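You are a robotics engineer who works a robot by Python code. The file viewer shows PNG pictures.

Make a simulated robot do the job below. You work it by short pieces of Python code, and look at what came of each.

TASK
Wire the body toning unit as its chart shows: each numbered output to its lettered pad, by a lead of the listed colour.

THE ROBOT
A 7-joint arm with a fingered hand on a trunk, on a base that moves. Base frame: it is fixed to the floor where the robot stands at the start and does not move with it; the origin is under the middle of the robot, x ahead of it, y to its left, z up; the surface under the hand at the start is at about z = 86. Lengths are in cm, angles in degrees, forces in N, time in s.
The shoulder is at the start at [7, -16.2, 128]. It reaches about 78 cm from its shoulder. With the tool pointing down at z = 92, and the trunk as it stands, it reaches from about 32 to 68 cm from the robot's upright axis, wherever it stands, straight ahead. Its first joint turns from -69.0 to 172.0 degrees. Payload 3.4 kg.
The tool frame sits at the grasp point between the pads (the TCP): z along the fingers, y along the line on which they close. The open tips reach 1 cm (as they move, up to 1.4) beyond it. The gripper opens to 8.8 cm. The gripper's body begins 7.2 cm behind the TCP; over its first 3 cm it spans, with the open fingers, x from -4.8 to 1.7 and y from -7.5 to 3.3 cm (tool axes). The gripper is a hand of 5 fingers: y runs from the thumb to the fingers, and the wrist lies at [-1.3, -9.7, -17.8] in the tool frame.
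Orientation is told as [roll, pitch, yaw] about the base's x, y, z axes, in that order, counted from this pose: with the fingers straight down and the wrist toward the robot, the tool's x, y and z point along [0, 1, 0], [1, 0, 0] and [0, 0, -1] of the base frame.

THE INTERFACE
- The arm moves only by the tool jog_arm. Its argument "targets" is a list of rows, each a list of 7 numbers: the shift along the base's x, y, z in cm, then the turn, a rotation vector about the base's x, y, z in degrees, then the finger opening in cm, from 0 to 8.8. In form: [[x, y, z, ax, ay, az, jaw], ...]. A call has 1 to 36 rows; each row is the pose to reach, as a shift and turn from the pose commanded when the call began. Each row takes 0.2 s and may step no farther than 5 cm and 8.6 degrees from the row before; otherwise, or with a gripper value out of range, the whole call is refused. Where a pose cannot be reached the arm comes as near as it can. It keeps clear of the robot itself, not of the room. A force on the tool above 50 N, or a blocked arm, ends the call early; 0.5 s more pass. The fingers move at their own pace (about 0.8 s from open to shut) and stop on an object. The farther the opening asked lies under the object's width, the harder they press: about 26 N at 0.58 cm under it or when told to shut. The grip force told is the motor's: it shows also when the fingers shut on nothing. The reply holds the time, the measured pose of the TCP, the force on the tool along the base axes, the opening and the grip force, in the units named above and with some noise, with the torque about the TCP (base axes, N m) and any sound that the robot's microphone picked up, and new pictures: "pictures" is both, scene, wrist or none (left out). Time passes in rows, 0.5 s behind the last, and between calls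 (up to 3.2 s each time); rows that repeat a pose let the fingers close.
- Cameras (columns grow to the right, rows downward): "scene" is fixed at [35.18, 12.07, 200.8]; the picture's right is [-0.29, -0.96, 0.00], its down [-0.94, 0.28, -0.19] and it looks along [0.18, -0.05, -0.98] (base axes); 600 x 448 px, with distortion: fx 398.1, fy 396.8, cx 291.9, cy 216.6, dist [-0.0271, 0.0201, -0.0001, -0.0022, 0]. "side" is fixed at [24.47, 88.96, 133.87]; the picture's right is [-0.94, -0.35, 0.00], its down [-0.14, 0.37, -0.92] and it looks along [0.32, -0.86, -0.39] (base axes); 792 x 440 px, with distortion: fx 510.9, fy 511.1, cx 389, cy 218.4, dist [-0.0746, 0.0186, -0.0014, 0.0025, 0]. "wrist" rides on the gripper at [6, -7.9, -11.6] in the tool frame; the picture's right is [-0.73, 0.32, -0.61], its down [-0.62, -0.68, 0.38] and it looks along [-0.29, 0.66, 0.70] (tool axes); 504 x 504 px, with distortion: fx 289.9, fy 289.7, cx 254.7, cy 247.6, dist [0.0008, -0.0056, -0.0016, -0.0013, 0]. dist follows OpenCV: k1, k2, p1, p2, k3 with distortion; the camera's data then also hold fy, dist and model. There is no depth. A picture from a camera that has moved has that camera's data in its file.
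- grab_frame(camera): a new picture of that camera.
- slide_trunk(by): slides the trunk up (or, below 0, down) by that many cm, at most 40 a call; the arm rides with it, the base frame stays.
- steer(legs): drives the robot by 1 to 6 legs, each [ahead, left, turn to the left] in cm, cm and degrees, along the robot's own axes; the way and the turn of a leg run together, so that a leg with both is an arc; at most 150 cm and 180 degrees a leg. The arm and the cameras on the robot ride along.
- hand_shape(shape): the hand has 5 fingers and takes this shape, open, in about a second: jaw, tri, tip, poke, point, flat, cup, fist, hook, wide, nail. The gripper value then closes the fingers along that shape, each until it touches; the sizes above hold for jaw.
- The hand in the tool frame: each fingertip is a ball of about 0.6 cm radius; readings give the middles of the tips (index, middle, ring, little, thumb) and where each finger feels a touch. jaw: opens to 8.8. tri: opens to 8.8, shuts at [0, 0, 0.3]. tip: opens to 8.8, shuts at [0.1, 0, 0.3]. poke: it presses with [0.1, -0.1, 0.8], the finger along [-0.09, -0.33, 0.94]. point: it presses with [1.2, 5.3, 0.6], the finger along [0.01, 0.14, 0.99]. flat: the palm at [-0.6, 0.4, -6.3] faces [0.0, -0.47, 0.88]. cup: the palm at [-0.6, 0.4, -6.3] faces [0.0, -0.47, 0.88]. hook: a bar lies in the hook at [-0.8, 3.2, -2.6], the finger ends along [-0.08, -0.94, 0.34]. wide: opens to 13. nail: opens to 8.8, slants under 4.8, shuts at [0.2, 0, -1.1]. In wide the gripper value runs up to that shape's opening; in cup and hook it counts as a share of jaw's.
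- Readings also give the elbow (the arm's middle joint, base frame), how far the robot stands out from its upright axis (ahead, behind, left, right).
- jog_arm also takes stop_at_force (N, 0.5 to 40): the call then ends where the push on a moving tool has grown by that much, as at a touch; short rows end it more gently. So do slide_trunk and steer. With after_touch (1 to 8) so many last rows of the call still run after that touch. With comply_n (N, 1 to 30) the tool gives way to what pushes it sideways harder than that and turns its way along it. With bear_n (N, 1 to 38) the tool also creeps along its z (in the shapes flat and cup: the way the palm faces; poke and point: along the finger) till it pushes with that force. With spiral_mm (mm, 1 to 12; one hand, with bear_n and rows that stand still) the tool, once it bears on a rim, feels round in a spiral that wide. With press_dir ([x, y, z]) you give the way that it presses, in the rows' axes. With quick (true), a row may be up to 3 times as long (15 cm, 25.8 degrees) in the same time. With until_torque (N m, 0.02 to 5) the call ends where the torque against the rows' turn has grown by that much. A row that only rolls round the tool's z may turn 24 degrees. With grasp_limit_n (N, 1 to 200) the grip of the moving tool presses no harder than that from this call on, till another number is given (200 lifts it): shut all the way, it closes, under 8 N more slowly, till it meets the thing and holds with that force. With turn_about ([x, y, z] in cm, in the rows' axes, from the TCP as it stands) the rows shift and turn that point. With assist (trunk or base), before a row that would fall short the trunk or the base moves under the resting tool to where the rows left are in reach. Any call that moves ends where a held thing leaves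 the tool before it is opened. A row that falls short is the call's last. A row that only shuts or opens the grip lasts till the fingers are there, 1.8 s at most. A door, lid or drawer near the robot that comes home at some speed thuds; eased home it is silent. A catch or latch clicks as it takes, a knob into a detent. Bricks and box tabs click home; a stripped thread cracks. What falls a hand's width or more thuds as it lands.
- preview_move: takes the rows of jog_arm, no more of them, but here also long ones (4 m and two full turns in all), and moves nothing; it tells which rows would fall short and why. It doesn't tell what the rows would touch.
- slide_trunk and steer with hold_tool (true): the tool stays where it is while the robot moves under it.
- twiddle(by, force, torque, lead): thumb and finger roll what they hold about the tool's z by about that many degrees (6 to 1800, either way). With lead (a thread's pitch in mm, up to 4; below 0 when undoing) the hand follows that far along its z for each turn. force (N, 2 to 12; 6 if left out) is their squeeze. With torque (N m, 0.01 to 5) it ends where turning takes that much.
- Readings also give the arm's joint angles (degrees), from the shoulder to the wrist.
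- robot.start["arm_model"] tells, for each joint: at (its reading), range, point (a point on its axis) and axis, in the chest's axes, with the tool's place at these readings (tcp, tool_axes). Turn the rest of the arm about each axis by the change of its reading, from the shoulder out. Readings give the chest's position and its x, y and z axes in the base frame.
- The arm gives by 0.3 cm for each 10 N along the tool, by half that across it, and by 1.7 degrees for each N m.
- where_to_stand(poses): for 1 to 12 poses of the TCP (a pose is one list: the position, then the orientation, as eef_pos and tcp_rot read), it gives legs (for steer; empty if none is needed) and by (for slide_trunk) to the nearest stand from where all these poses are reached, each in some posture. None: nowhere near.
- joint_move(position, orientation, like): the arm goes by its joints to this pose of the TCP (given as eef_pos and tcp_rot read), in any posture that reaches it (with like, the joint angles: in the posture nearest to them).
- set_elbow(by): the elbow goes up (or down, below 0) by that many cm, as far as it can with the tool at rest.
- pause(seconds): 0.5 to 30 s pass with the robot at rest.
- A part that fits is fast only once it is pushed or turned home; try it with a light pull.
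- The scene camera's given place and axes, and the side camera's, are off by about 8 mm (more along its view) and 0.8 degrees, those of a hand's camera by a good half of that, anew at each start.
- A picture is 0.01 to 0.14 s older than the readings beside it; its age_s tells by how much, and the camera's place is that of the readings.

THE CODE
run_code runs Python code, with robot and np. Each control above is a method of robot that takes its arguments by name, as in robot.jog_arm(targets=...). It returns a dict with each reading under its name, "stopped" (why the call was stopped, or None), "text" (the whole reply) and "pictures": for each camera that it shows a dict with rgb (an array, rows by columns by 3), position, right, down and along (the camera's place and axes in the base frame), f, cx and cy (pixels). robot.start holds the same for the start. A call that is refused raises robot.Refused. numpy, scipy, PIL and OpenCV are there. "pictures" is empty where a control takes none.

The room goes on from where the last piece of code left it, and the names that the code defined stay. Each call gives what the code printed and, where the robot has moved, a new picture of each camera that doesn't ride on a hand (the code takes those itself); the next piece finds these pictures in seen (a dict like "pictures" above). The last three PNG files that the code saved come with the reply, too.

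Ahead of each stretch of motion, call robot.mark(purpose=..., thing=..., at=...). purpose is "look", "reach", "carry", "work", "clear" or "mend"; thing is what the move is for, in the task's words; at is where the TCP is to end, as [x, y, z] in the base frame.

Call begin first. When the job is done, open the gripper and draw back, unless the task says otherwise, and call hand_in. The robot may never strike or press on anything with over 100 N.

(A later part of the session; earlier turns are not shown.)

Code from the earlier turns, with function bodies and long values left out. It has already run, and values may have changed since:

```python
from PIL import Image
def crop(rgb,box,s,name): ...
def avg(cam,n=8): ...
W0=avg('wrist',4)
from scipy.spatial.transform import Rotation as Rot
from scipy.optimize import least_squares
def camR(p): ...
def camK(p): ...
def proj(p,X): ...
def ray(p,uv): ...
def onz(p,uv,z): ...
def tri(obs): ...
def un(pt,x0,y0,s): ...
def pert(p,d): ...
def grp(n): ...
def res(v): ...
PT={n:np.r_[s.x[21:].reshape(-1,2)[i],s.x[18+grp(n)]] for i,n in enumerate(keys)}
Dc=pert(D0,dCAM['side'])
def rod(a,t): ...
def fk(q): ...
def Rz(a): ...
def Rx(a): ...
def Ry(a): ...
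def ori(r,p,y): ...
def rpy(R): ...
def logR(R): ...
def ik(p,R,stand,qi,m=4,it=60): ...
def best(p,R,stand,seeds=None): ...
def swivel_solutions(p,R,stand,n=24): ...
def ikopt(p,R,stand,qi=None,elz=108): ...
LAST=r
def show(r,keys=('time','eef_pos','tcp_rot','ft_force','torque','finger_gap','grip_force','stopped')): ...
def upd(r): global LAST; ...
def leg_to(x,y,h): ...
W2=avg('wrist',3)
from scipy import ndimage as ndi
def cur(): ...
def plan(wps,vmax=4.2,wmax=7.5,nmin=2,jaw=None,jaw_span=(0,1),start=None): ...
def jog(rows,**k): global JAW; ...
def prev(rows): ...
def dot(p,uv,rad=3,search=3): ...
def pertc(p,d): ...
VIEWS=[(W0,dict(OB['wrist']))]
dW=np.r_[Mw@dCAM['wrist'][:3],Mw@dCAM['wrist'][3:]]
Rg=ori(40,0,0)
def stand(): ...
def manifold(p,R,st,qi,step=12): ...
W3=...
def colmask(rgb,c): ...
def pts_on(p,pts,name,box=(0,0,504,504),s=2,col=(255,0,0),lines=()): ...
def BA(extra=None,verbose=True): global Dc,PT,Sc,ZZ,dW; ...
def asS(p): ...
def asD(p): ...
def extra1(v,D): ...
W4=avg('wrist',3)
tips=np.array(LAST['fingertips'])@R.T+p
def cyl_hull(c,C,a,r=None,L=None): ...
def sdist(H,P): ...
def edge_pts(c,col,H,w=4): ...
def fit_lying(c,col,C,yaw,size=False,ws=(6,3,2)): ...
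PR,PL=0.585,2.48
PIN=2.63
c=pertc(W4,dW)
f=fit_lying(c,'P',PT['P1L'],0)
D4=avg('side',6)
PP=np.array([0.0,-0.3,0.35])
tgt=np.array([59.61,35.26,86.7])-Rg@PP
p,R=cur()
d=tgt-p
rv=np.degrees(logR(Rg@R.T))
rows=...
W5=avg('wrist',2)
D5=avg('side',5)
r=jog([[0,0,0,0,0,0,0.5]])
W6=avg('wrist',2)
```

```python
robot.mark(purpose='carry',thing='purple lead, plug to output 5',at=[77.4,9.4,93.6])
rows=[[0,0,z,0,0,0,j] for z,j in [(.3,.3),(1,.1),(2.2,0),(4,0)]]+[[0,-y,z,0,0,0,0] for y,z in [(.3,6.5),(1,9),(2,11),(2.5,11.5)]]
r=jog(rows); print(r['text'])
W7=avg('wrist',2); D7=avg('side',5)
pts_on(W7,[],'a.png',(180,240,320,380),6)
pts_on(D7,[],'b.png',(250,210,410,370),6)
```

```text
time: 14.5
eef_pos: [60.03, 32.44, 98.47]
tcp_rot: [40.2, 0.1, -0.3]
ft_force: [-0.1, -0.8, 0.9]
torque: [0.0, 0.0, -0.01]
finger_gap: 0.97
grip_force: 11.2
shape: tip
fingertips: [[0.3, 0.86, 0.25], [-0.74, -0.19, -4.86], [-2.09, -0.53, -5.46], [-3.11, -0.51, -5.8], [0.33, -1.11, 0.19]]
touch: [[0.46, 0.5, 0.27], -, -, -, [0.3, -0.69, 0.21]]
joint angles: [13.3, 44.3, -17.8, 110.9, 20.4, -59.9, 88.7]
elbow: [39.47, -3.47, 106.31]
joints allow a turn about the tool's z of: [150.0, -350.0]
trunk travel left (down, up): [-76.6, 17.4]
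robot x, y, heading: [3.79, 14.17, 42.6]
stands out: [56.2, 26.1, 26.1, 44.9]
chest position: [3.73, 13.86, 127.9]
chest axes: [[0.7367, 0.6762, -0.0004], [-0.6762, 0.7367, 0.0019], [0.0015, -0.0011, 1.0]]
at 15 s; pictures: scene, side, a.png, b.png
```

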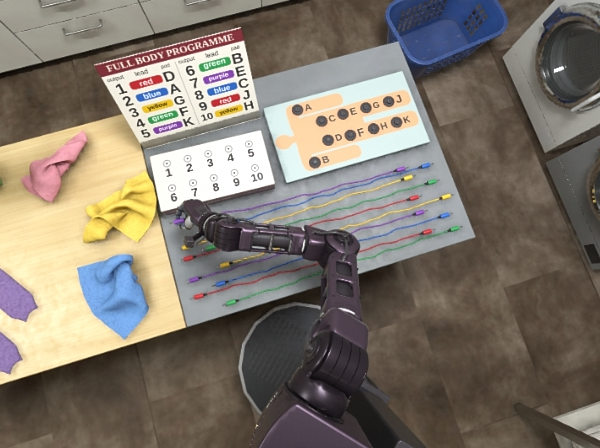

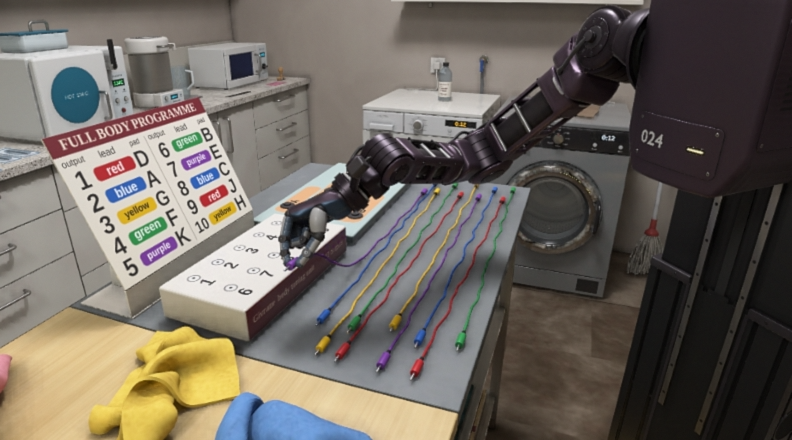

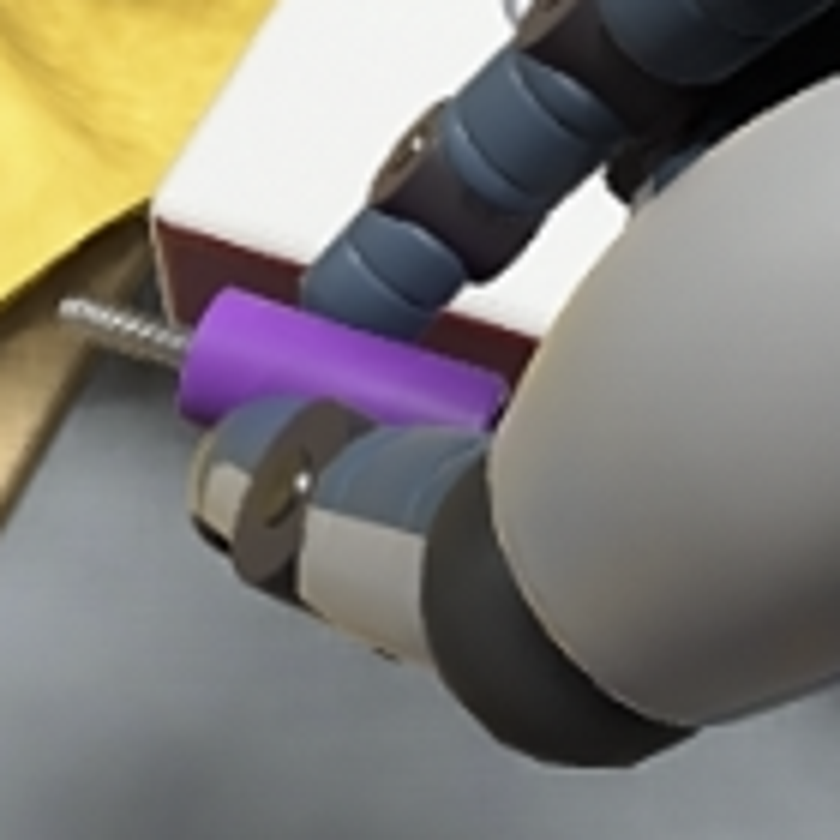

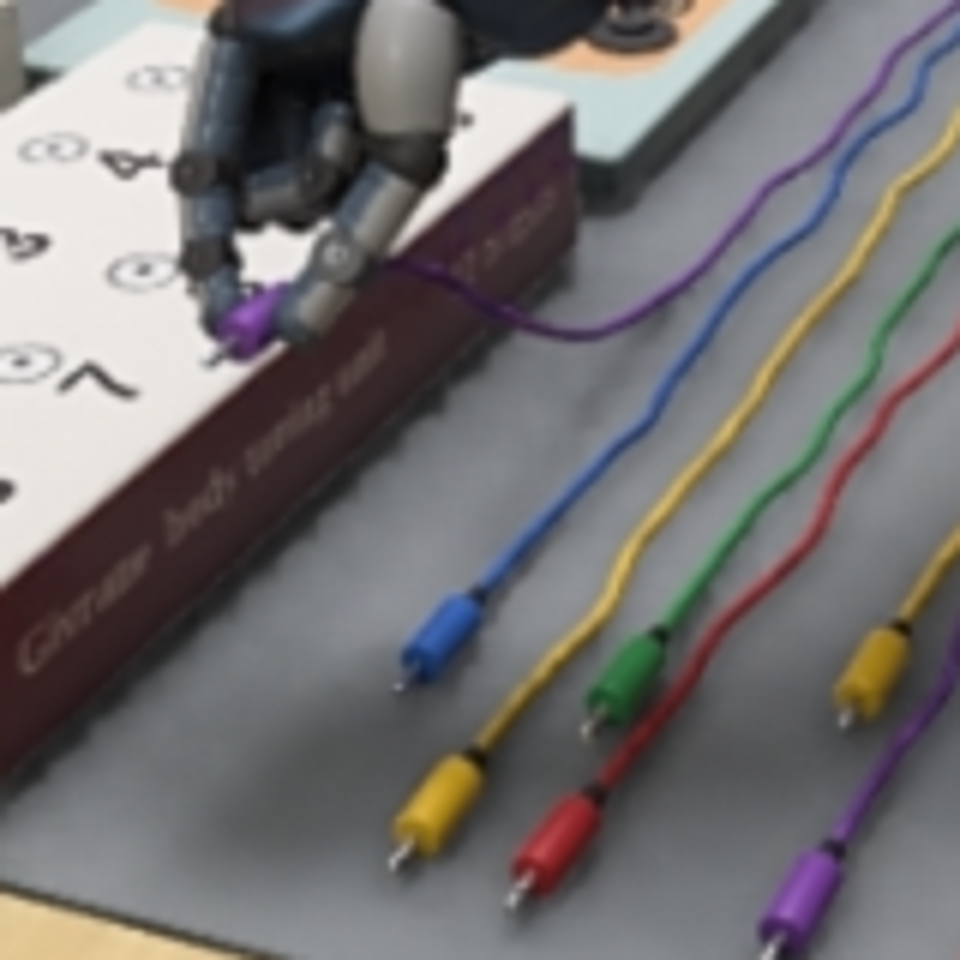

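```python
def ori_ins(a_t,yaw):
    """tool orientation with the plug axis a_t straight down and the pinch line at this yaw"""
    a=a_t/np.linalg.norm(a_t); y=np.array([0,1.,0]); y=y-a*(a@y); y/=np.linalg.norm(y)
    At=np.c_[a,y,np.cross(a,y)]; aw=np.array([0,0,-1.]); yw=Rz(yaw)@[1,0,0]
    return np.c_[aw,yw,np.cross(aw,yw)]@At.T
a_t=np.array([.766,0,.643]); C_t=np.array([.35,-.3,.25])
Ri=ori_ins(a_t,60); print(rpy(Ri))
pi=PT['5']+[0,0,1.6+PIN]-Ri@C_t
p,R=cur(); Rm=Rot.from_rotvec(logR(Ri@R.T)*.55).as_matrix()@R
rows=plan([([68,17,101],Rm),(pi,Ri)],vmax=3.5,wmax=7); print(len(rows)); pv=prev(rows)
if 'short' not in pv['text'].split('\n')[0] or 'none' in pv['text'].split('\n')[0].lower():
    pass
print(pv.keys())
```

```text
[-49.99   0.    60.  ]
17
every row is in reach
fingertips at the last pose, as now bent (base frame): [[77.9, 10.3, 96.4], [74.4, 11.1, 100.5], [74.8, 10.7, 101.9], [74.9, 10.5, 103.0], [76.8, 8.7, 96.3]]
dict_keys(['stopped', 'text', 'every row is in reach', 'fingertips at the last pose, as now bent (base frame)', 'pictures'])
at 15 s; pictures: scene, side
```

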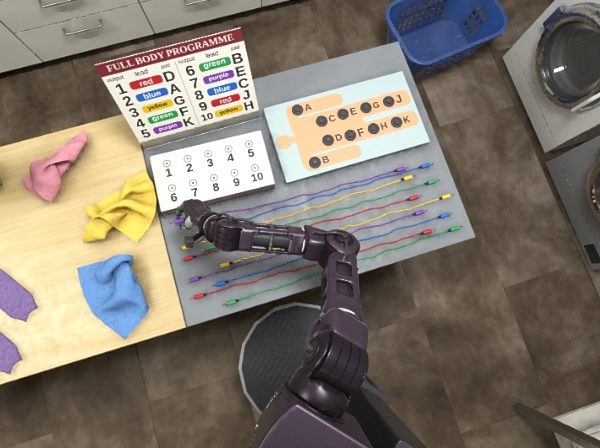

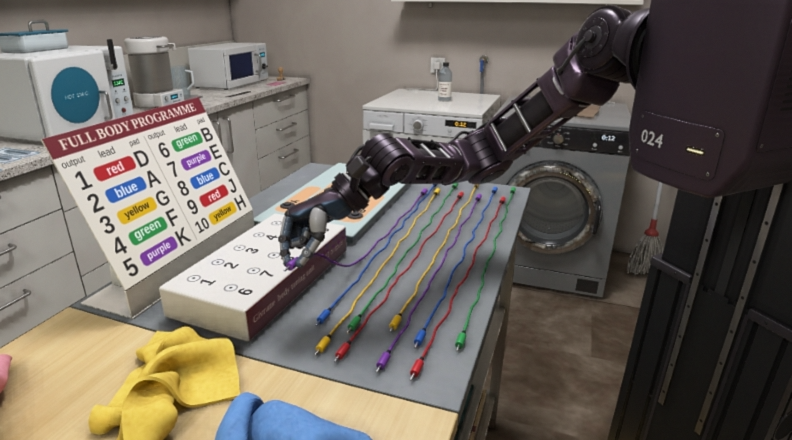

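```python
r=jog(rows); print(r['text'])
W8=avg('wrist',3); D8=avg('side',8); S8=avg('scene',8)
c=pertc(W8,dW)
pts_on(W8,proj(c,[PT[str(i)] for i in range(1,11)]),'a.png')
pts_on(D8,[],'b.png',(240,160,400,280),6)
```

```text
time: 19.1
eef_pos: [77.64, 9.69, 96.81]
tcp_rot: [-50.4, 0.0, 60.1]
ft_force: [0.0, 0.8, -0.3]
torque: [0.01, 0.02, 0.03]
finger_gap: 0.96
grip_force: 12.0
shape: tip
fingertips: [[0.3, 0.86, 0.25], [-0.69, -0.18, -5.02], [-2.14, -0.4, -5.46], [-3.14, -0.47, -6.04], [0.16, -1.23, 0.28]]
touch: [[0.3, 0.37, 0.33], -, -, -, [0.15, -0.78, 0.14]]
joint angles: [20.6, 69.4, -36.6, 85.7, 12.3, -36.7, 9.9]
elbow: [43.42, -9.92, 117.07]
joints allow a turn about the tool's z of: [170.0, -140.0]
trunk travel left (down, up): [-76.6, 17.4]
robot x, y, heading: [3.79, 14.17, 42.6]
stands out: [54.2, 26.1, 26.1, 54.9]
chest position: [3.74, 13.71, 127.86]
chest axes: [[0.7367, 0.6762, -0.0002], [-0.6762, 0.7367, 0.0025], [0.0019, -0.0017, 1.0]]
at 20 s; pictures: scene, side, a.png, b.png
```

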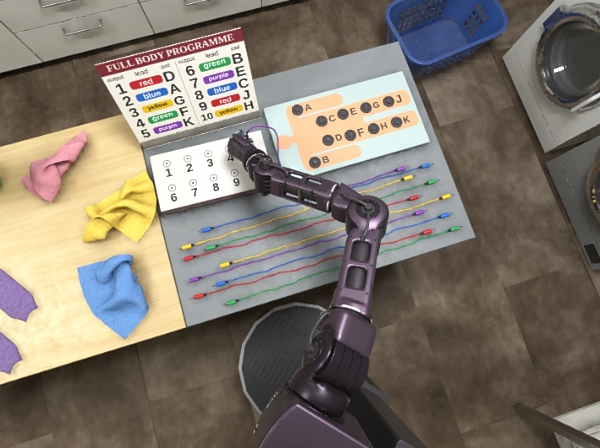

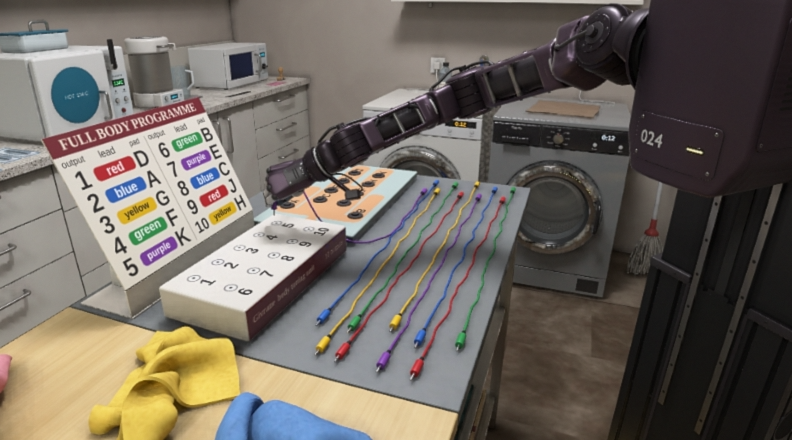

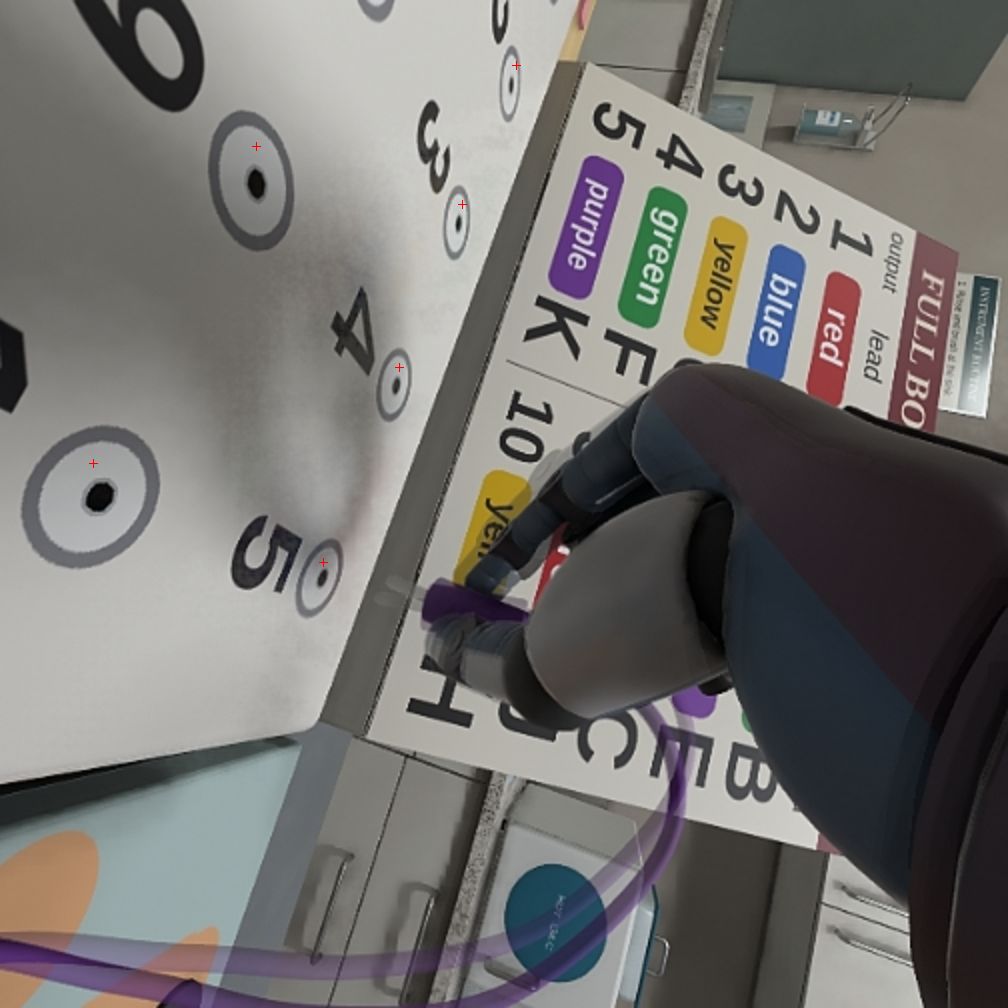

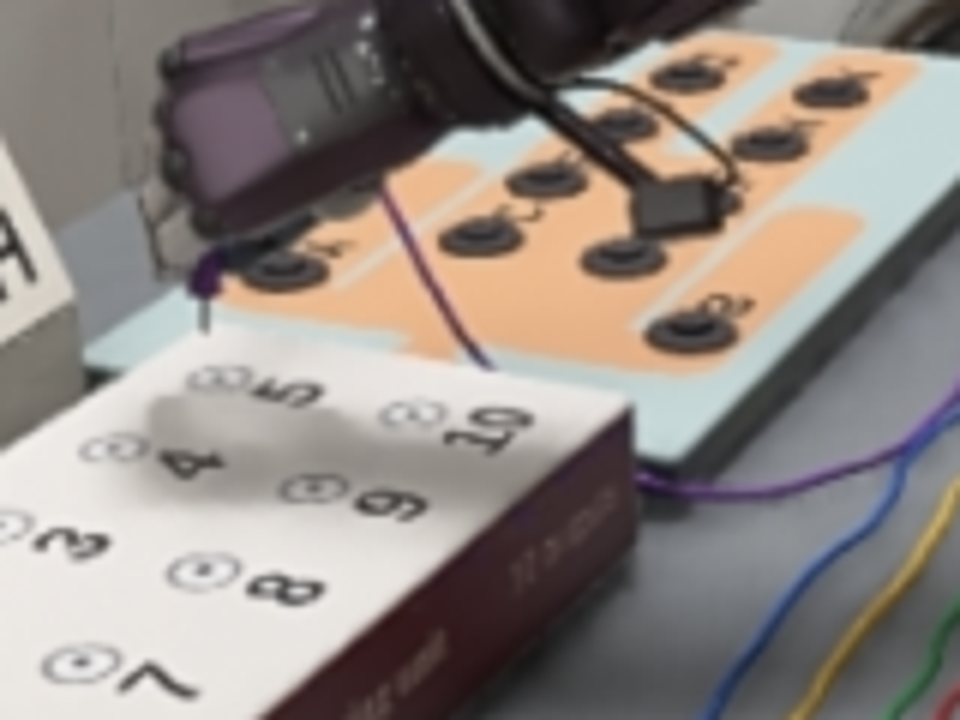

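```python
def grab(cam='wrist'):
    p=dict(robot.grab_frame(camera=cam)['pictures'][cam]); p['rgb']=np.asarray(p['rgb']).astype(np.float32); return p
Wa=[grab() for i in range(3)]
ims=[pts_on(w,[],None,(140,250,290,350),4) for w in Wa+[W8]]
Image.fromarray(np.vstack([np.hstack(ims[:2]),np.hstack(ims[2:])])).save('a.png')
for w in Wa+[W8]: print(w['position'],w['along'],w['age_s'])
W9=Wa[-1]
o={}
for n,pt,rad in [('5',(322,579),4),('4',(396,385),4),('3',(459,222),3),('2',(511,84),3),('9',(257,184),11),('10',(100,496),12)]: o[n]=dot(W9,un(pt,0,0,2),rad,1)
print(o)
VIEWS.append((W9,o))
c=pertc(W5,dW); f=fit_lying(c,'P',np.array([59.61,35.26,ZZ[0]]),0); print(f[:2])
VIEWS.append((W5,{'P1L':proj(c,f[0])[0]}))
BA(lambda v,D:[(v[18]-86.6)/.05])
for n in ['P1L','Y1L','1','5','10','A','K']: print(n,PT[n])
```

```text
[62.64  9.34 99.65] [ 0.95  0.21 -0.22] 0.045
[62.64  9.34 99.65] [ 0.95  0.21 -0.22] 0.045
[62.64  9.34 99.65] [ 0.95  0.21 -0.22] 0.045
[62.64  9.34 99.65] [ 0.95  0.21 -0.22] 0.045
{'5': array([160.71, 288.46]), '4': array([197.55, 192.53]), '3': array([228.71, 111.22]), '2': array([254.99,  42.1 ]), '9': array([127.53,  91.8 ]), '10': array([ 49.29, 248.18])}
(array([59.63, 35.15, 86.64]), np.float64(-1.362981135543864))
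cost 36.40081399335383 
 [[-1.39 -0.69  0.57 -0.92  0.11 -0.21]
 [ 0.29  0.51 -0.16  0.24  0.31 -0.81]
 [ 0.29 -0.18  0.2  -0.45  0.15 -0.05]] [86.63 92.06 88.67] sd [0.04 0.05 0.09 0.06 0.05 0.05 0.05 0.05 0.1 ]
[0.14, 0.2, 0.17, 0.34, 0.55, 0.21, 0.21, 0.39]
P1L [59.99 35.15 86.63]
Y1L [54.78 34.99 86.63]
1 [78.77 33.29 92.06]
5 [77.73  9.28 92.06]
10 [70.25  9.62 92.06]
A [85.6  -8.32 88.67]
K [ 73.15 -36.05  88.67]
at 20 s; pictures: a.png
```

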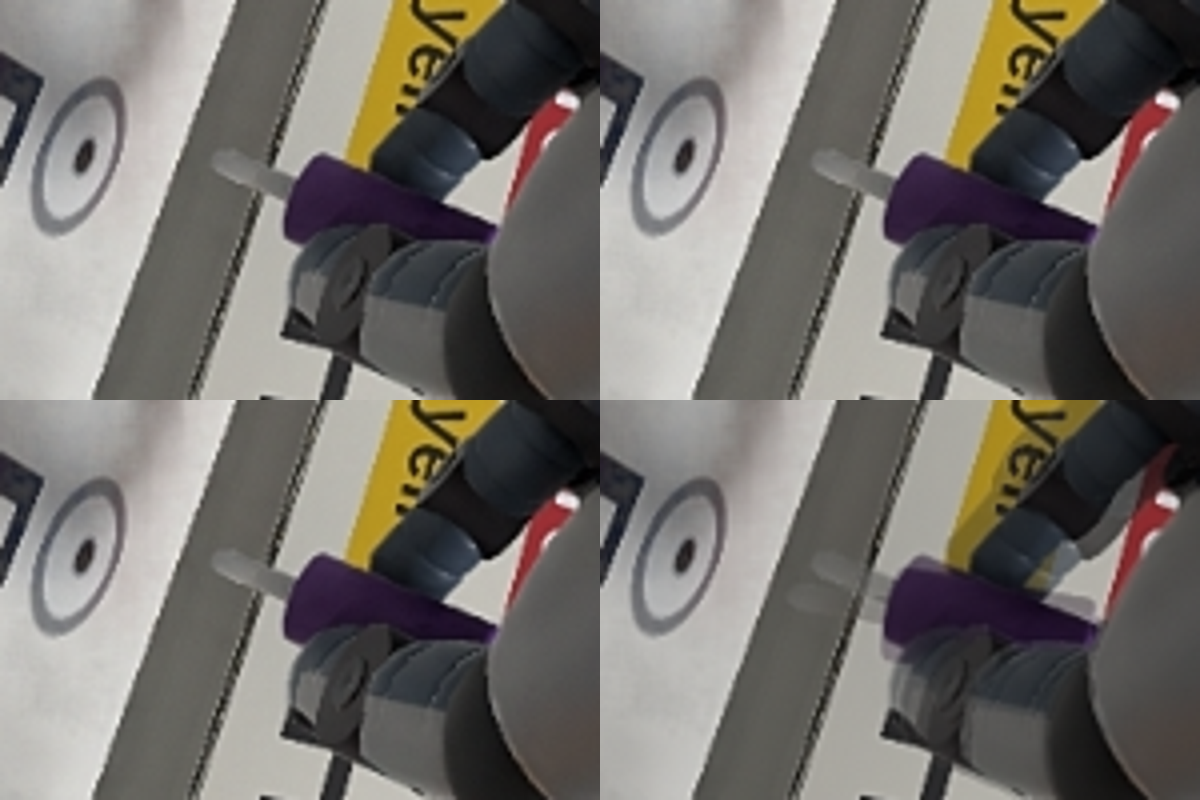

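```python
ims=[]
for i in range(4):
    r=upd(robot.pause(seconds=0.5)); print(r['time'],r['finger_gap'],r['grip_force'],r['fingertips'][0],r['fingertips'][4],r.get('touch'))
    for k in range(2):
        w=grab(); ims.append(pts_on(w,[],None,(170,260,270,335),3))
Image.fromarray(np.vstack([np.hstack(ims[:4]),np.hstack(ims[4:])])).save('a.png')
```

```text
20.1 0.94 11.8 [0.05, 0.77, 0.26] [0.31, -1.06, 0.17] [[0.08, 0.47, 0.35], None, None, None, [0.32, -0.65, 0.22]]
20.9 0.95 11.8 [0.05, 0.77, 0.26] [0.13, -1.08, 0.17] [[0.05, 0.49, 0.33], None, None, None, [0.17, -0.72, 0.2]]
21.6 0.99 12.0 [0.05, 0.77, 0.26] [0.13, -1.08, 0.17] [[0.11, 0.48, 0.35], None, None, None, [0.11, -0.68, 0.19]]
22.2 0.99 12.0 [0.05, 0.77, 0.26] [0.1, -1.25, 0.17] [[0.12, 0.53, 0.3], None, None, None, [0.1, -0.76, 0.22]]
at 22 s; pictures: scene, side, a.png
```

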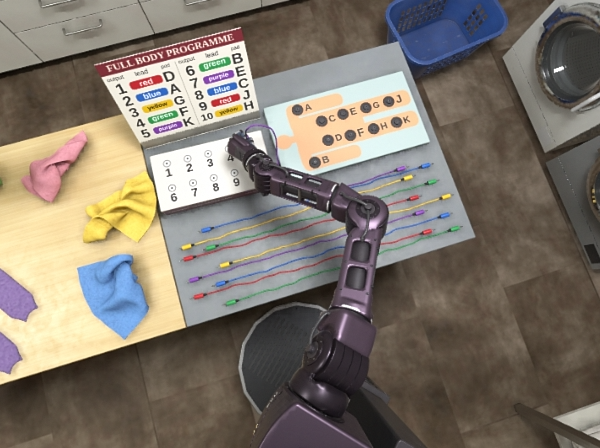

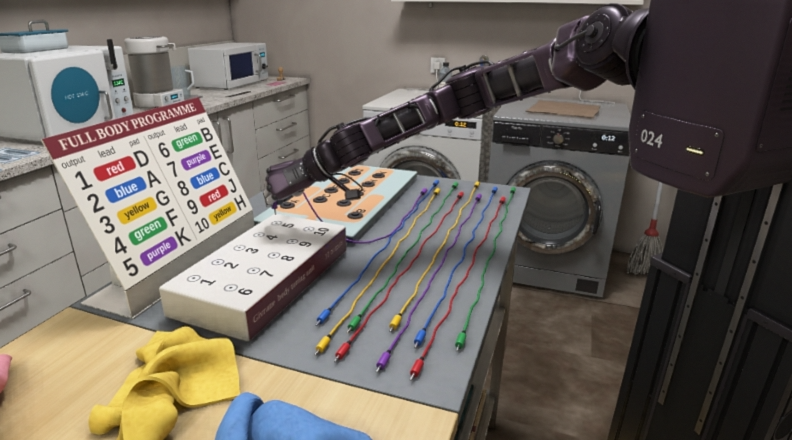

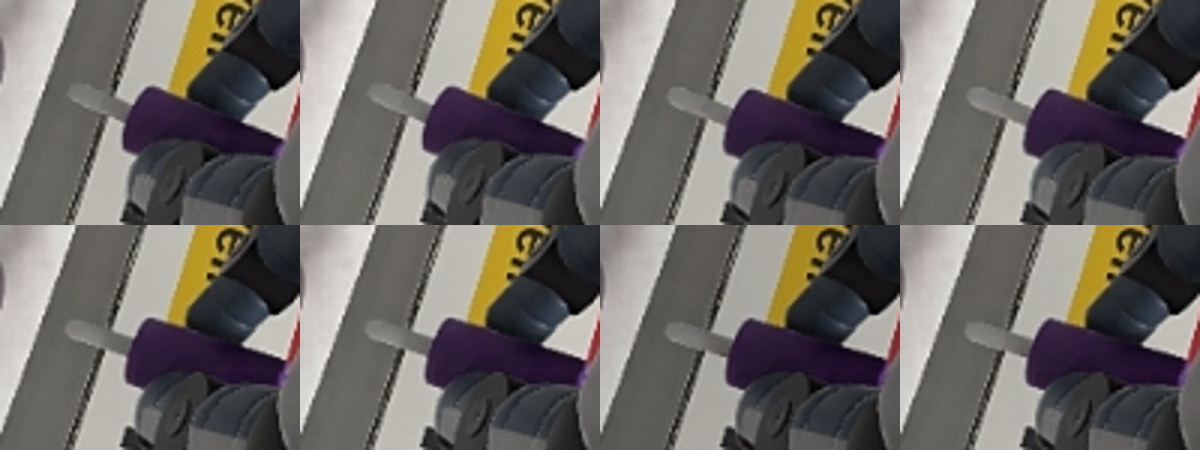

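```python
PINR=0.17
def pin_outline(c,C,a):
    tipc=C+a*(PIN-PINR); base=C+a*(PL/2+.15); u0,u1=proj(c,[base,tipc])
    r0,r1=[PINR*c['f']/((X-c['position'])@camR(c)[2]) for X in (base,tipc)]
    d=u1-u0; L=np.linalg.norm(d); d/=L; n=np.array([-d[1],d[0]]); P=[];N=[]
    for t in np.linspace(.3,1,10):
        for sg in (1,-1): P.append(u0+d*L*t+sg*n*(r0+(r1-r0)*t)); N.append(sg*n)
    for t in np.linspace(-1.1,1.1,7):
        m=d*np.cos(t)+n*np.sin(t); P.append(u1+m*r1); N.append(m)
    return np.array(P),np.array(N)
def pin_edges(c,C,a,w=1.5):
    P,N=pin_outline(c,C,a); im=np.asarray(c['rgb'],np.float32); o=np.arange(-w-1.5,w+1.51,.25); Q=P[:,None]+o[None,:,None]*N[:,None]
    F=np.stack([ndi.map_coordinates(im[...,k],[Q[...,1],Q[...,0]],order=1,mode='nearest') for k in range(3)],-1)
    G=np.linalg.norm(ndi.gaussian_filter1d(F,2,axis=1,order=1),axis=2)*4; G[:,:6]=0;G[:,-6:]=0
    k=G.argmax(1); ok=(G.max(1)>7)&(k>6)&(k<len(o)-7)
    return P+N*o[k][:,None],ok
def ridge(c,C,a,w=3):
    """sideways place of the thin pin in a far camera"""
    u0,u1=proj(c,[C+a*(PL/2+.45),C+a*(PIN-.25)]); d=u1-u0; d/=np.linalg.norm(d); n=np.array([-d[1],d[0]])
    o=np.arange(-w-3,w+3.01,.1); t=np.linspace(0,1,6); Q=(u0+np.outer(t,u1-u0))[:,None]+o[None,:,None]*n
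    F=ndi.map_coordinates(np.asarray(c['rgb'],float).mean(2),[Q[...,1],Q[...,0]],order=3).mean(0)
    s=np.zeros_like(F); s[20:-20]=np.minimum(F[:-40],F[40:])-F[20:-20]; s[:30]=0; s[-30:]=0; k=s.argmax()
    return (u0+u1)/2+n*o[k],n,s[k]
def tcp_from_cam(w):
    M=camR(w); R=M.T@MOUNT_R; return np.array(w['position'])-R@MOUNT_P,R
Rs=[];Ps=[]
for w,(p_,e_) in [(W0,([38.14,-39.37,120.63],[.1,.1,.1])),(W2,([58.28,10.81,120.57],[0,.1,42.6])),(W3,([58.47,32.31,100.05],[40.1,0,.1])),(W4,([59.73,34.88,89.79],[40.1,0,.2])),(W8,([77.64,9.69,96.81],[-50.4,0,60.1]))]:
    Rs.append(camR(w)@ori(*e_)); Ps.append(ori(*e_).T@(w['position']-np.array(p_)))
print(np.array(Ps)); MOUNT_P=np.mean(Ps,0); MOUNT_R=Rot.from_matrix(np.array(Rs)).mean().as_matrix()
def fit_held(w,col,C_t,a_t,side=None,tip_uv=None,ws=(8,4,2,2),usepin=True):
    c=pertc(w,dW); p,R=tcp_from_cam(w)
    T=LAST.get('touch'); ft=np.array(LAST['fingertips'])[[0,4]]; mid=ft.mean(0)+[0,0.03,0]
    a0=a_t/np.linalg.norm(a_t); e1=np.array([0,1.,0]); e1=e1-a0*(a0@e1); e1/=np.linalg.norm(e1); e2=np.cross(a0,e1)
    def pose(v):
        a=a0+v[3]*e1+v[4]*e2; a/=np.linalg.norm(a); return p+R@v[:3],R@a,a
    v=np.r_[C_t,0,0]; rd=None
    for it,wd in enumerate(ws):
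        C,a,_=pose(v); E=edge_pts(c,col,cyl_hull(c,C,a),wd)
        PE,ok=pin_edges(c,C,a,2 if it==2 else 1.25) if (it>=2 and usepin) else (None,None)
        if side is not None and it>=2: rd=ridge(side,C,a)
        def res(v):
            C,a,at=pose(v); out=list(sdist(cyl_hull(c,C,a),E)*.7) if len(E) else []
            if PE is not None:
                P,N=pin_outline(c,C,a); out+=list(((PE-P)*N).sum(1)[ok]*.7)
            if tip_uv is not None: out+=list((proj(c,C+a*(PIN-PINR))[0]-tip_uv)*2)
            if rd is not None and rd[2]>8:
                u=proj(side,[C+a*(PL/2+.45),C+a*(PIN-.25)]).mean(0); out+=[(u-rd[0])@rd[1]*.8]*4
            d=v[:3]-mid; n2=np.cross(at,[0,1,0])
            out+=[d@n2/.15*.3]*3+[d[1]/.12*.3]*3+[at[1]/.15*.3]*2+[v[4]/.3*.3,(d@at)/1*.3]
            return np.array(out)
        s=least_squares(res,v,loss='cauchy',f_scale=.6 if it else 1.5,jac='3-point'); v=s.x
    C,a,at=pose(v)
    return dict(C=C,a=a,C_t=v[:3].copy(),a_t=at,tip=C+a*PIN,p=p,R=R,c=c,E=E,PE=None if PE is None else PE[ok],rd=rd,n=int((np.abs(sdist(cyl_hull(c,C,a),E))<.7).sum()) if len(E) else 0)
def draw_held(f,hole=None,side=None,name='a.png'):
    c=f['c']; u=proj(c,f['C']+f['a']*1.2)[0]; x0,y0=int(u[0])-60,int(u[1])-50
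    pts=list(pin_outline(c,f['C'],f['a'])[0][[0,1,18,19,23]])+([] if hole is None else list(proj(c,hole)))
    im=pts_on(c,pts,None,(x0,y0,x0+120,y0+100),5,lines=[cyl_hull(c,f['C'],f['a'])])
    if side is not None:
        u=proj(side,f['tip'])[0]; x0,y0=int(u[0])-25,int(u[1])-30
        im=np.hstack([im,pts_on(side,list(proj(side,[f['tip'],f['C']+f['a']*PL/2]+([] if hole is None else [hole]))),None,(x0,y0,x0+50,y0+50),10)])
    Image.fromarray(im).save(name)
w=grab(); d=asD(avg('side',5))
f=fit_held(w,'P',np.array([.15,0,.25]),a_t)
print({k:f[k] for k in ('C','a','C_t','a_t','tip','n')})
f=fit_held(w,'P',f['C_t'],f['a_t'],side=d,ws=(3,2,2,2))
print({k:f[k] for k in ('C','a','C_t','a_t','tip','n','rd')})
H=onz(f['c'],dot(w,proj(f['c'],PT['5'])[0],4,3),ZZ[1])[0]; print(H,PT['5'])
draw_held(f,PT['5'],d)
```

```text
[[  6.09  -7.99 -11.46]
 [  6.22  -7.74 -11.75]
 [  5.75  -7.9  -11.72]
 [  6.05  -7.85 -11.58]
 [  5.99  -7.78 -11.7 ]]
{'C': array([77.51,  9.47, 96.64]), 'a': array([-0.03,  0.  , -1.  ]), 'C_t': array([ 0.16, -0.31,  0.13]), 'a_t': array([ 0.79, -0.01,  0.62]), 'tip': array([77.43,  9.47, 94.01]), 'n': 44}
{'C': array([77.59,  9.47, 96.61]), 'a': array([-0.01, -0.  , -1.  ]), 'C_t': array([ 0.13, -0.27,  0.21]), 'a_t': array([ 0.78, -0.01,  0.63]), 'tip': array([77.56,  9.47, 93.98]), 'n': 46, 'rd': (array([274.79, 211.52]), array([-1.  ,  0.09]), np.float64(77.4751144322808))}
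[77.75  9.3  92.06] [77.73  9.28 92.06]
at 22 s; pictures: a.png
```

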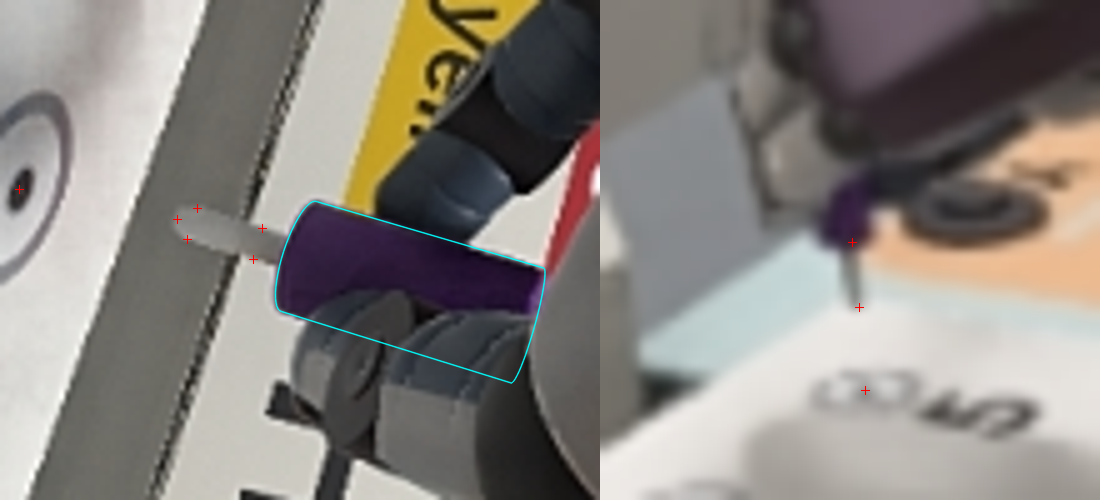

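```python
for M in Rs: print(np.degrees(logR(M.T@MOUNT_R)))
dd=np.r_[(H-f['tip'])[:2],ZZ[1]+0.35-f['tip'][2]]; print(dd)
r=jog([np.r_[dd*a,0,0,0,0] for a in (.35,.75,1,1)]); show(r)
w=grab(); d=asD(avg('side',5))
f=fit_held(w,'P',f['C_t'],f['a_t'],side=d,ws=(5,3,2,2))
print({k:f[k] for k in ('C','a','C_t','a_t','tip','n','rd')})
draw_held(f,H,d)
```

```text
[-0.18 -0.03  0.15]
[-0.05  0.05  0.07]
[ 0.05  0.   -0.07]
[ 0.09 -0.1  -0.15]
[ 0.09  0.07 -0.  ]
[ 0.19 -0.17 -1.57]
time=23.1 | eef_pos=[77.74, 9.59, 95.38] | tcp_rot=[-50.4, 0.1, 60.0] | ft_force=[0.4, -0.4, -0.1] | torque=[-0.01, 0.02, 0.0] | finger_gap=0.99 | grip_force=11.6 | stopped=None
{'C': array([77.68,  9.37, 95.2 ]), 'a': array([ 0.01, -0.  , -1.  ]), 'C_t': array([ 0.12, -0.28,  0.21]), 'a_t': array([0.76, 0.01, 0.65]), 'tip': array([77.71,  9.36, 92.57]), 'n': 40, 'rd': (array([275.33, 217.77]), array([-1.  ,  0.09]), np.float64(92.90301995560567))}
at 23 s; pictures: scene, side, a.png
```

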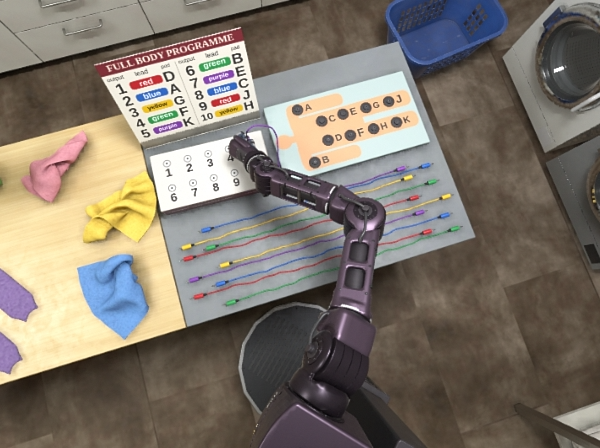

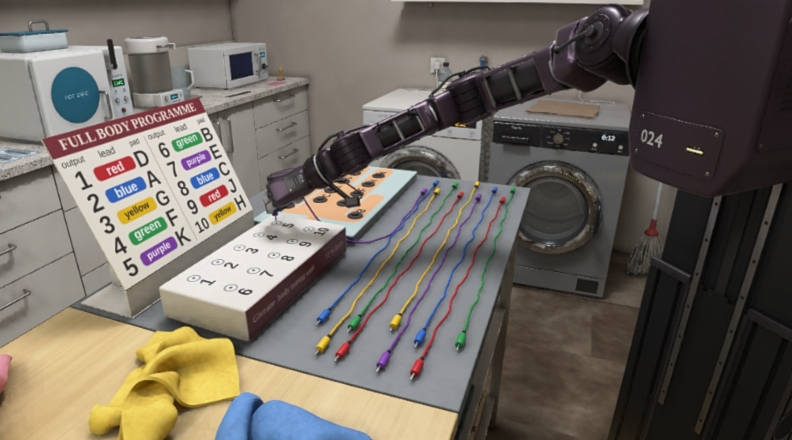

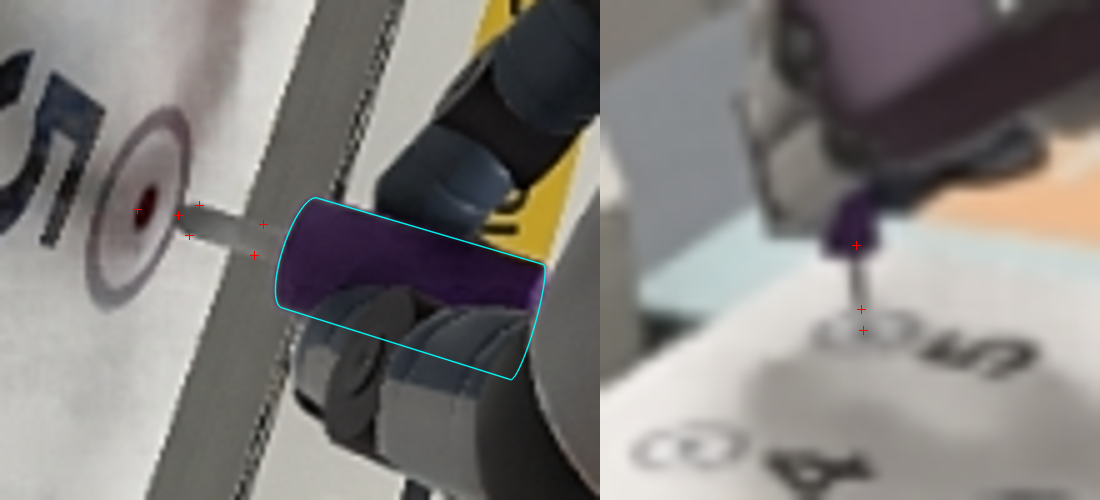

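```python
robot.mark(purpose='work',thing='purple plug into output 5',at=[77.7,9.6,93.5])
z0=LAST['eef_pos'][2]
r=jog([[0.02,0,-z,0,0,0,0] for z in np.arange(.15,2.2,.12)],stop_at_force=5); print(r['text'])
w=grab(); d=asD(avg('side',5))
f=fit_held(w,'P',f['C_t'],f['a_t'],ws=(5,3,2),usepin=False)
print({k:f[k] for k in ('C','a','C_t','a_t','tip','n')})
draw_held(f,H,d)
```

```text
time: 26.2
eef_pos: [77.7, 9.43, 94.13]
tcp_rot: [-50.3, -0.1, 60.1]
ft_force: [0.2, 1.5, 2.5]
torque: [0.06, -0.01, 0.03]
finger_gap: 0.81
grip_force: 25.6
shape: tip
fingertips: [[0.05, 0.77, 0.26], [-0.69, -0.18, -5.02], [-2.14, -0.4, -5.46], [-3.14, -0.47, -6.04], [-0.09, -1.14, 0.19]]
touch: [[0.15, 0.5, 0.24], -, -, -, [0.02, -0.7, 0.26]]
joint angles: [18.9, 66.0, -36.0, 81.4, 8.2, -33.6, 11.5]
elbow: [43.2, -8.8, 115.48]
joints allow a turn about the tool's z of: [150.0, -120.0]
trunk travel left (down, up): [-76.5, 17.5]
robot x, y, heading: [3.79, 14.17, 42.6]
stands out: [54.0, 26.1, 26.1, 55.0]
chest position: [3.7, 13.76, 127.86]
chest axes: [[0.7367, 0.6762, -0.0003], [-0.6762, 0.7367, 0.0019], [0.0015, -0.0013, 1.0]]
stopped in row 12: the force on the tool changed by as much as was asked; the commanded pose now lies on the row's line, as far along as the tool got
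{'C': array([77.76,  9.37, 94.05]), 'a': array([ 0.04, -0.04, -1.  ]), 'C_t': array([-0.03, -0.17,  0.21]), 'a_t': array([ 0.74, -0.02,  0.68]), 'tip': array([77.85,  9.26, 91.42]), 'n': 10}
at 26 s; pictures: scene, side, a.png
```

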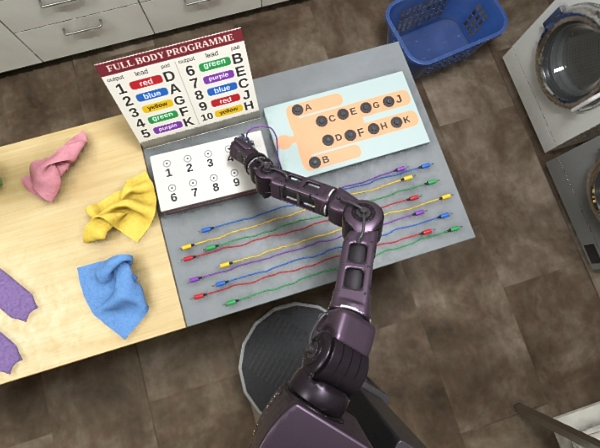

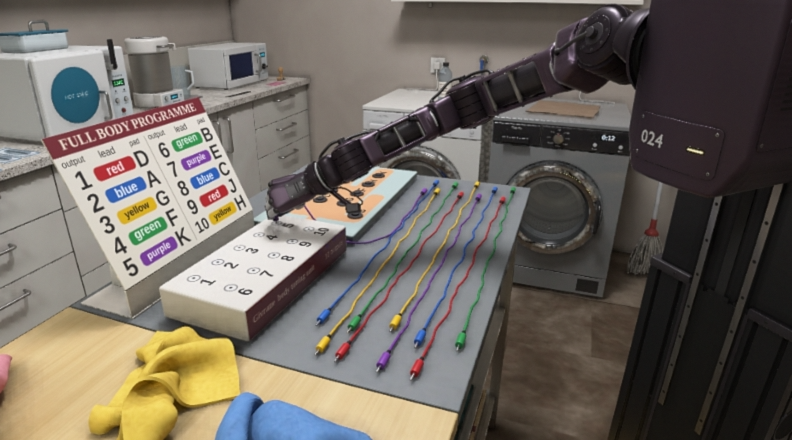

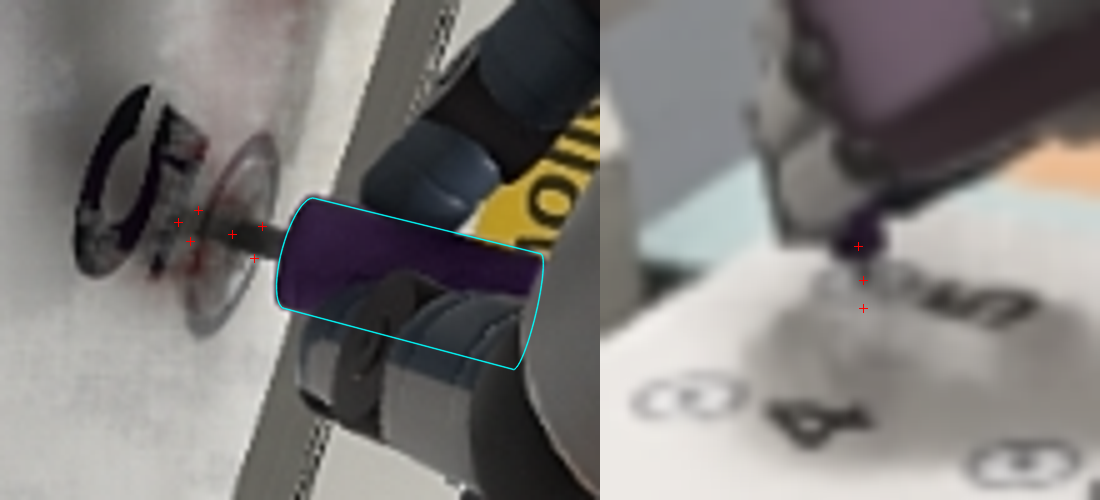

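```python
r=jog([[0,0,-z,0,0,0,0] for z in np.arange(.12,1.5,.1)],stop_at_force=13); print(r['text'])
w=grab(); d=asD(avg('side',5))
f=fit_held(w,'P',f['C_t'],f['a_t'],ws=(5,3,2),usepin=False)
print({k:f[k] for k in ('C','a','C_t','a_t','tip','n')})
draw_held(f,H,d)
```

```text
time: 29.2
eef_pos: [77.54, 9.48, 93.41]
tcp_rot: [-50.7, -0.2, 60.1]
ft_force: [-0.8, 1.4, 12.6]
torque: [0.03, -0.02, 0.01]
finger_gap: 0.85
grip_force: 25.8
shape: tip
fingertips: [[0.07, 0.78, 0.26], [-0.69, -0.18, -5.02], [-2.14, -0.4, -5.46], [-3.14, -0.47, -6.04], [0.0, -1.02, 0.2]]
touch: [[0.1, 0.44, 0.3], -, -, -, [0.02, -0.7, 0.04]]
joint angles: [18.3, 64.7, -35.5, 79.7, 6.2, -32.4, 12.2]
elbow: [43.22, -8.47, 114.67]
joints allow a turn about the tool's z of: [140.0, -110.0]
trunk travel left (down, up): [-76.5, 17.5]
robot x, y, heading: [3.79, 14.17, 42.6]
stands out: [53.9, 26.1, 26.1, 55.0]
chest position: [3.46, 13.85, 128.08]
chest axes: [[0.7367, 0.6762, 0.001], [-0.6762, 0.7367, 0.0005], [-0.0004, -0.001, 1.0]]
heard: snap
{'C': array([77.66,  9.37, 93.25]), 'a': array([ 0.05, -0.02, -1.  ]), 'C_t': array([ 0.04, -0.09,  0.23]), 'a_t': array([ 0.74, -0.  ,  0.68]), 'tip': array([77.8 ,  9.31, 90.62]), 'n': 0}
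at 29 s; pictures: scene, side, a.png
```

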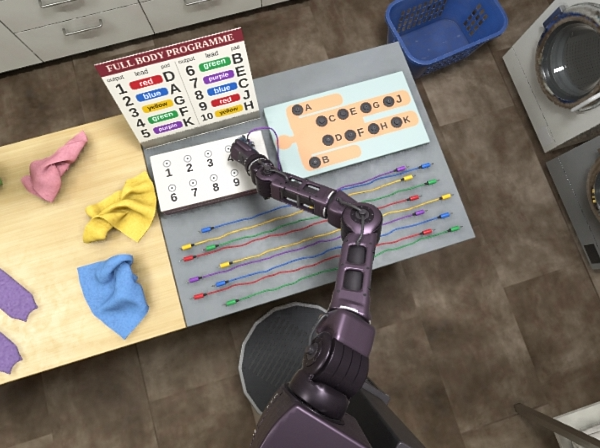

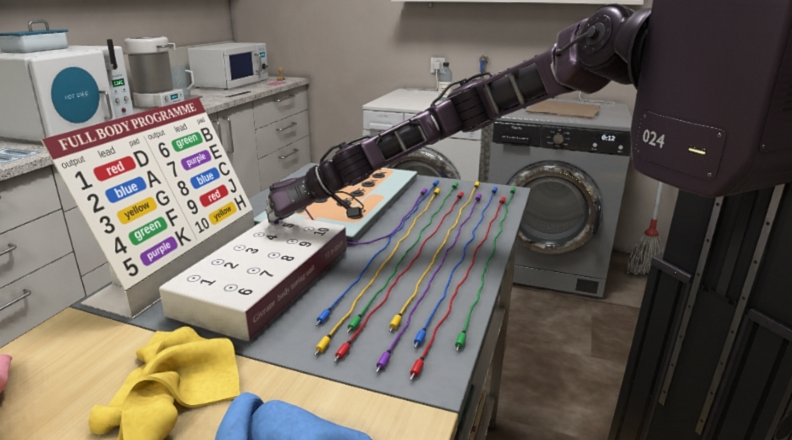

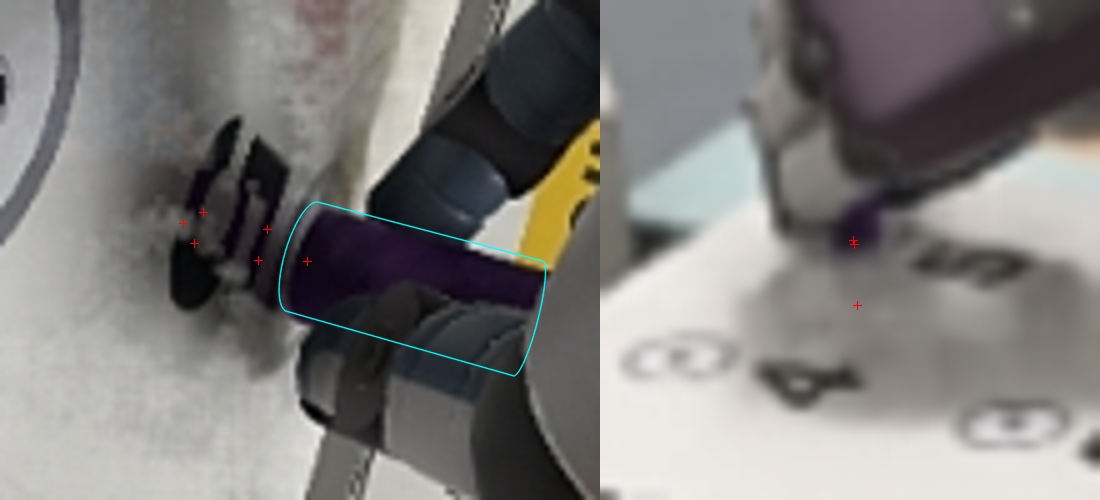

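```python
r=jog([[0,0,z,0,0,0,0] for z in (.3,.55,.7,.8,.85,.85,.85)]); show(r); print(r.get('mean force'),r.get('heard'))
```

```text
time=30.7 | eef_pos=[77.68, 9.39, 93.42] | tcp_rot=[-50.4, 0.0, 60.2] | ft_force=[-1.2, 2.7, 1.5] | torque=[0.02, -0.01, 0.01] | finger_gap=0.84 | grip_force=26.3 | stopped=None
[-0.03, 2.56, 2.46] None
at 31 s; pictures: scene, side
```

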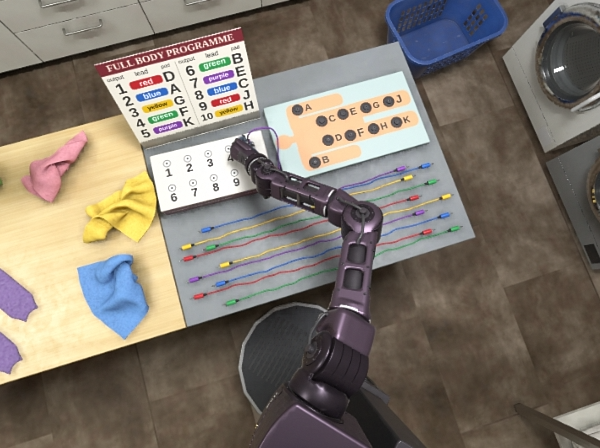

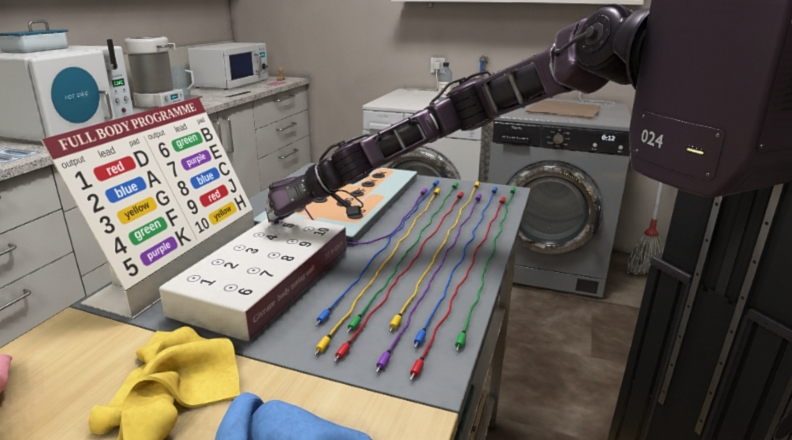

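```python
r=jog([[0,0.05,z,0,0,0,0] for z in (.2,.38,.38,.38)]); show(r); print(r.get('mean force'),r.get('heard'))
if r['mean force'][2]<-1 and r['eef_pos'][2]<93.6:
    robot.mark(purpose='clear',thing='purple plug in output 5',at=[73,12,98])
    r=jog([[0,0,-.15,0,0,0,1.2],[0,0,-.15,0,0,0,2.4],[0,0,-.15,0,0,0,2.4]]); show(r)
    p,R=cur(); back=-R[:,2]
    r=jog(plan([(p+back*6+[0,0,.7],R)],vmax=2)); show(r)
    w=grab(); pts_on(w,[],'a.png')
```

```text
time=31.6 | eef_pos=[77.76, 9.35, 93.66] | tcp_rot=[-50.4, 0.2, 60.1] | ft_force=[-2.2, 1.1, -5.4] | torque=[-0.06, 0.02, 0.03] | finger_gap=0.84 | grip_force=25.9 | stopped=None
[-2.2, 0.6, -4.47] None
at 32 s; pictures: scene, side
```

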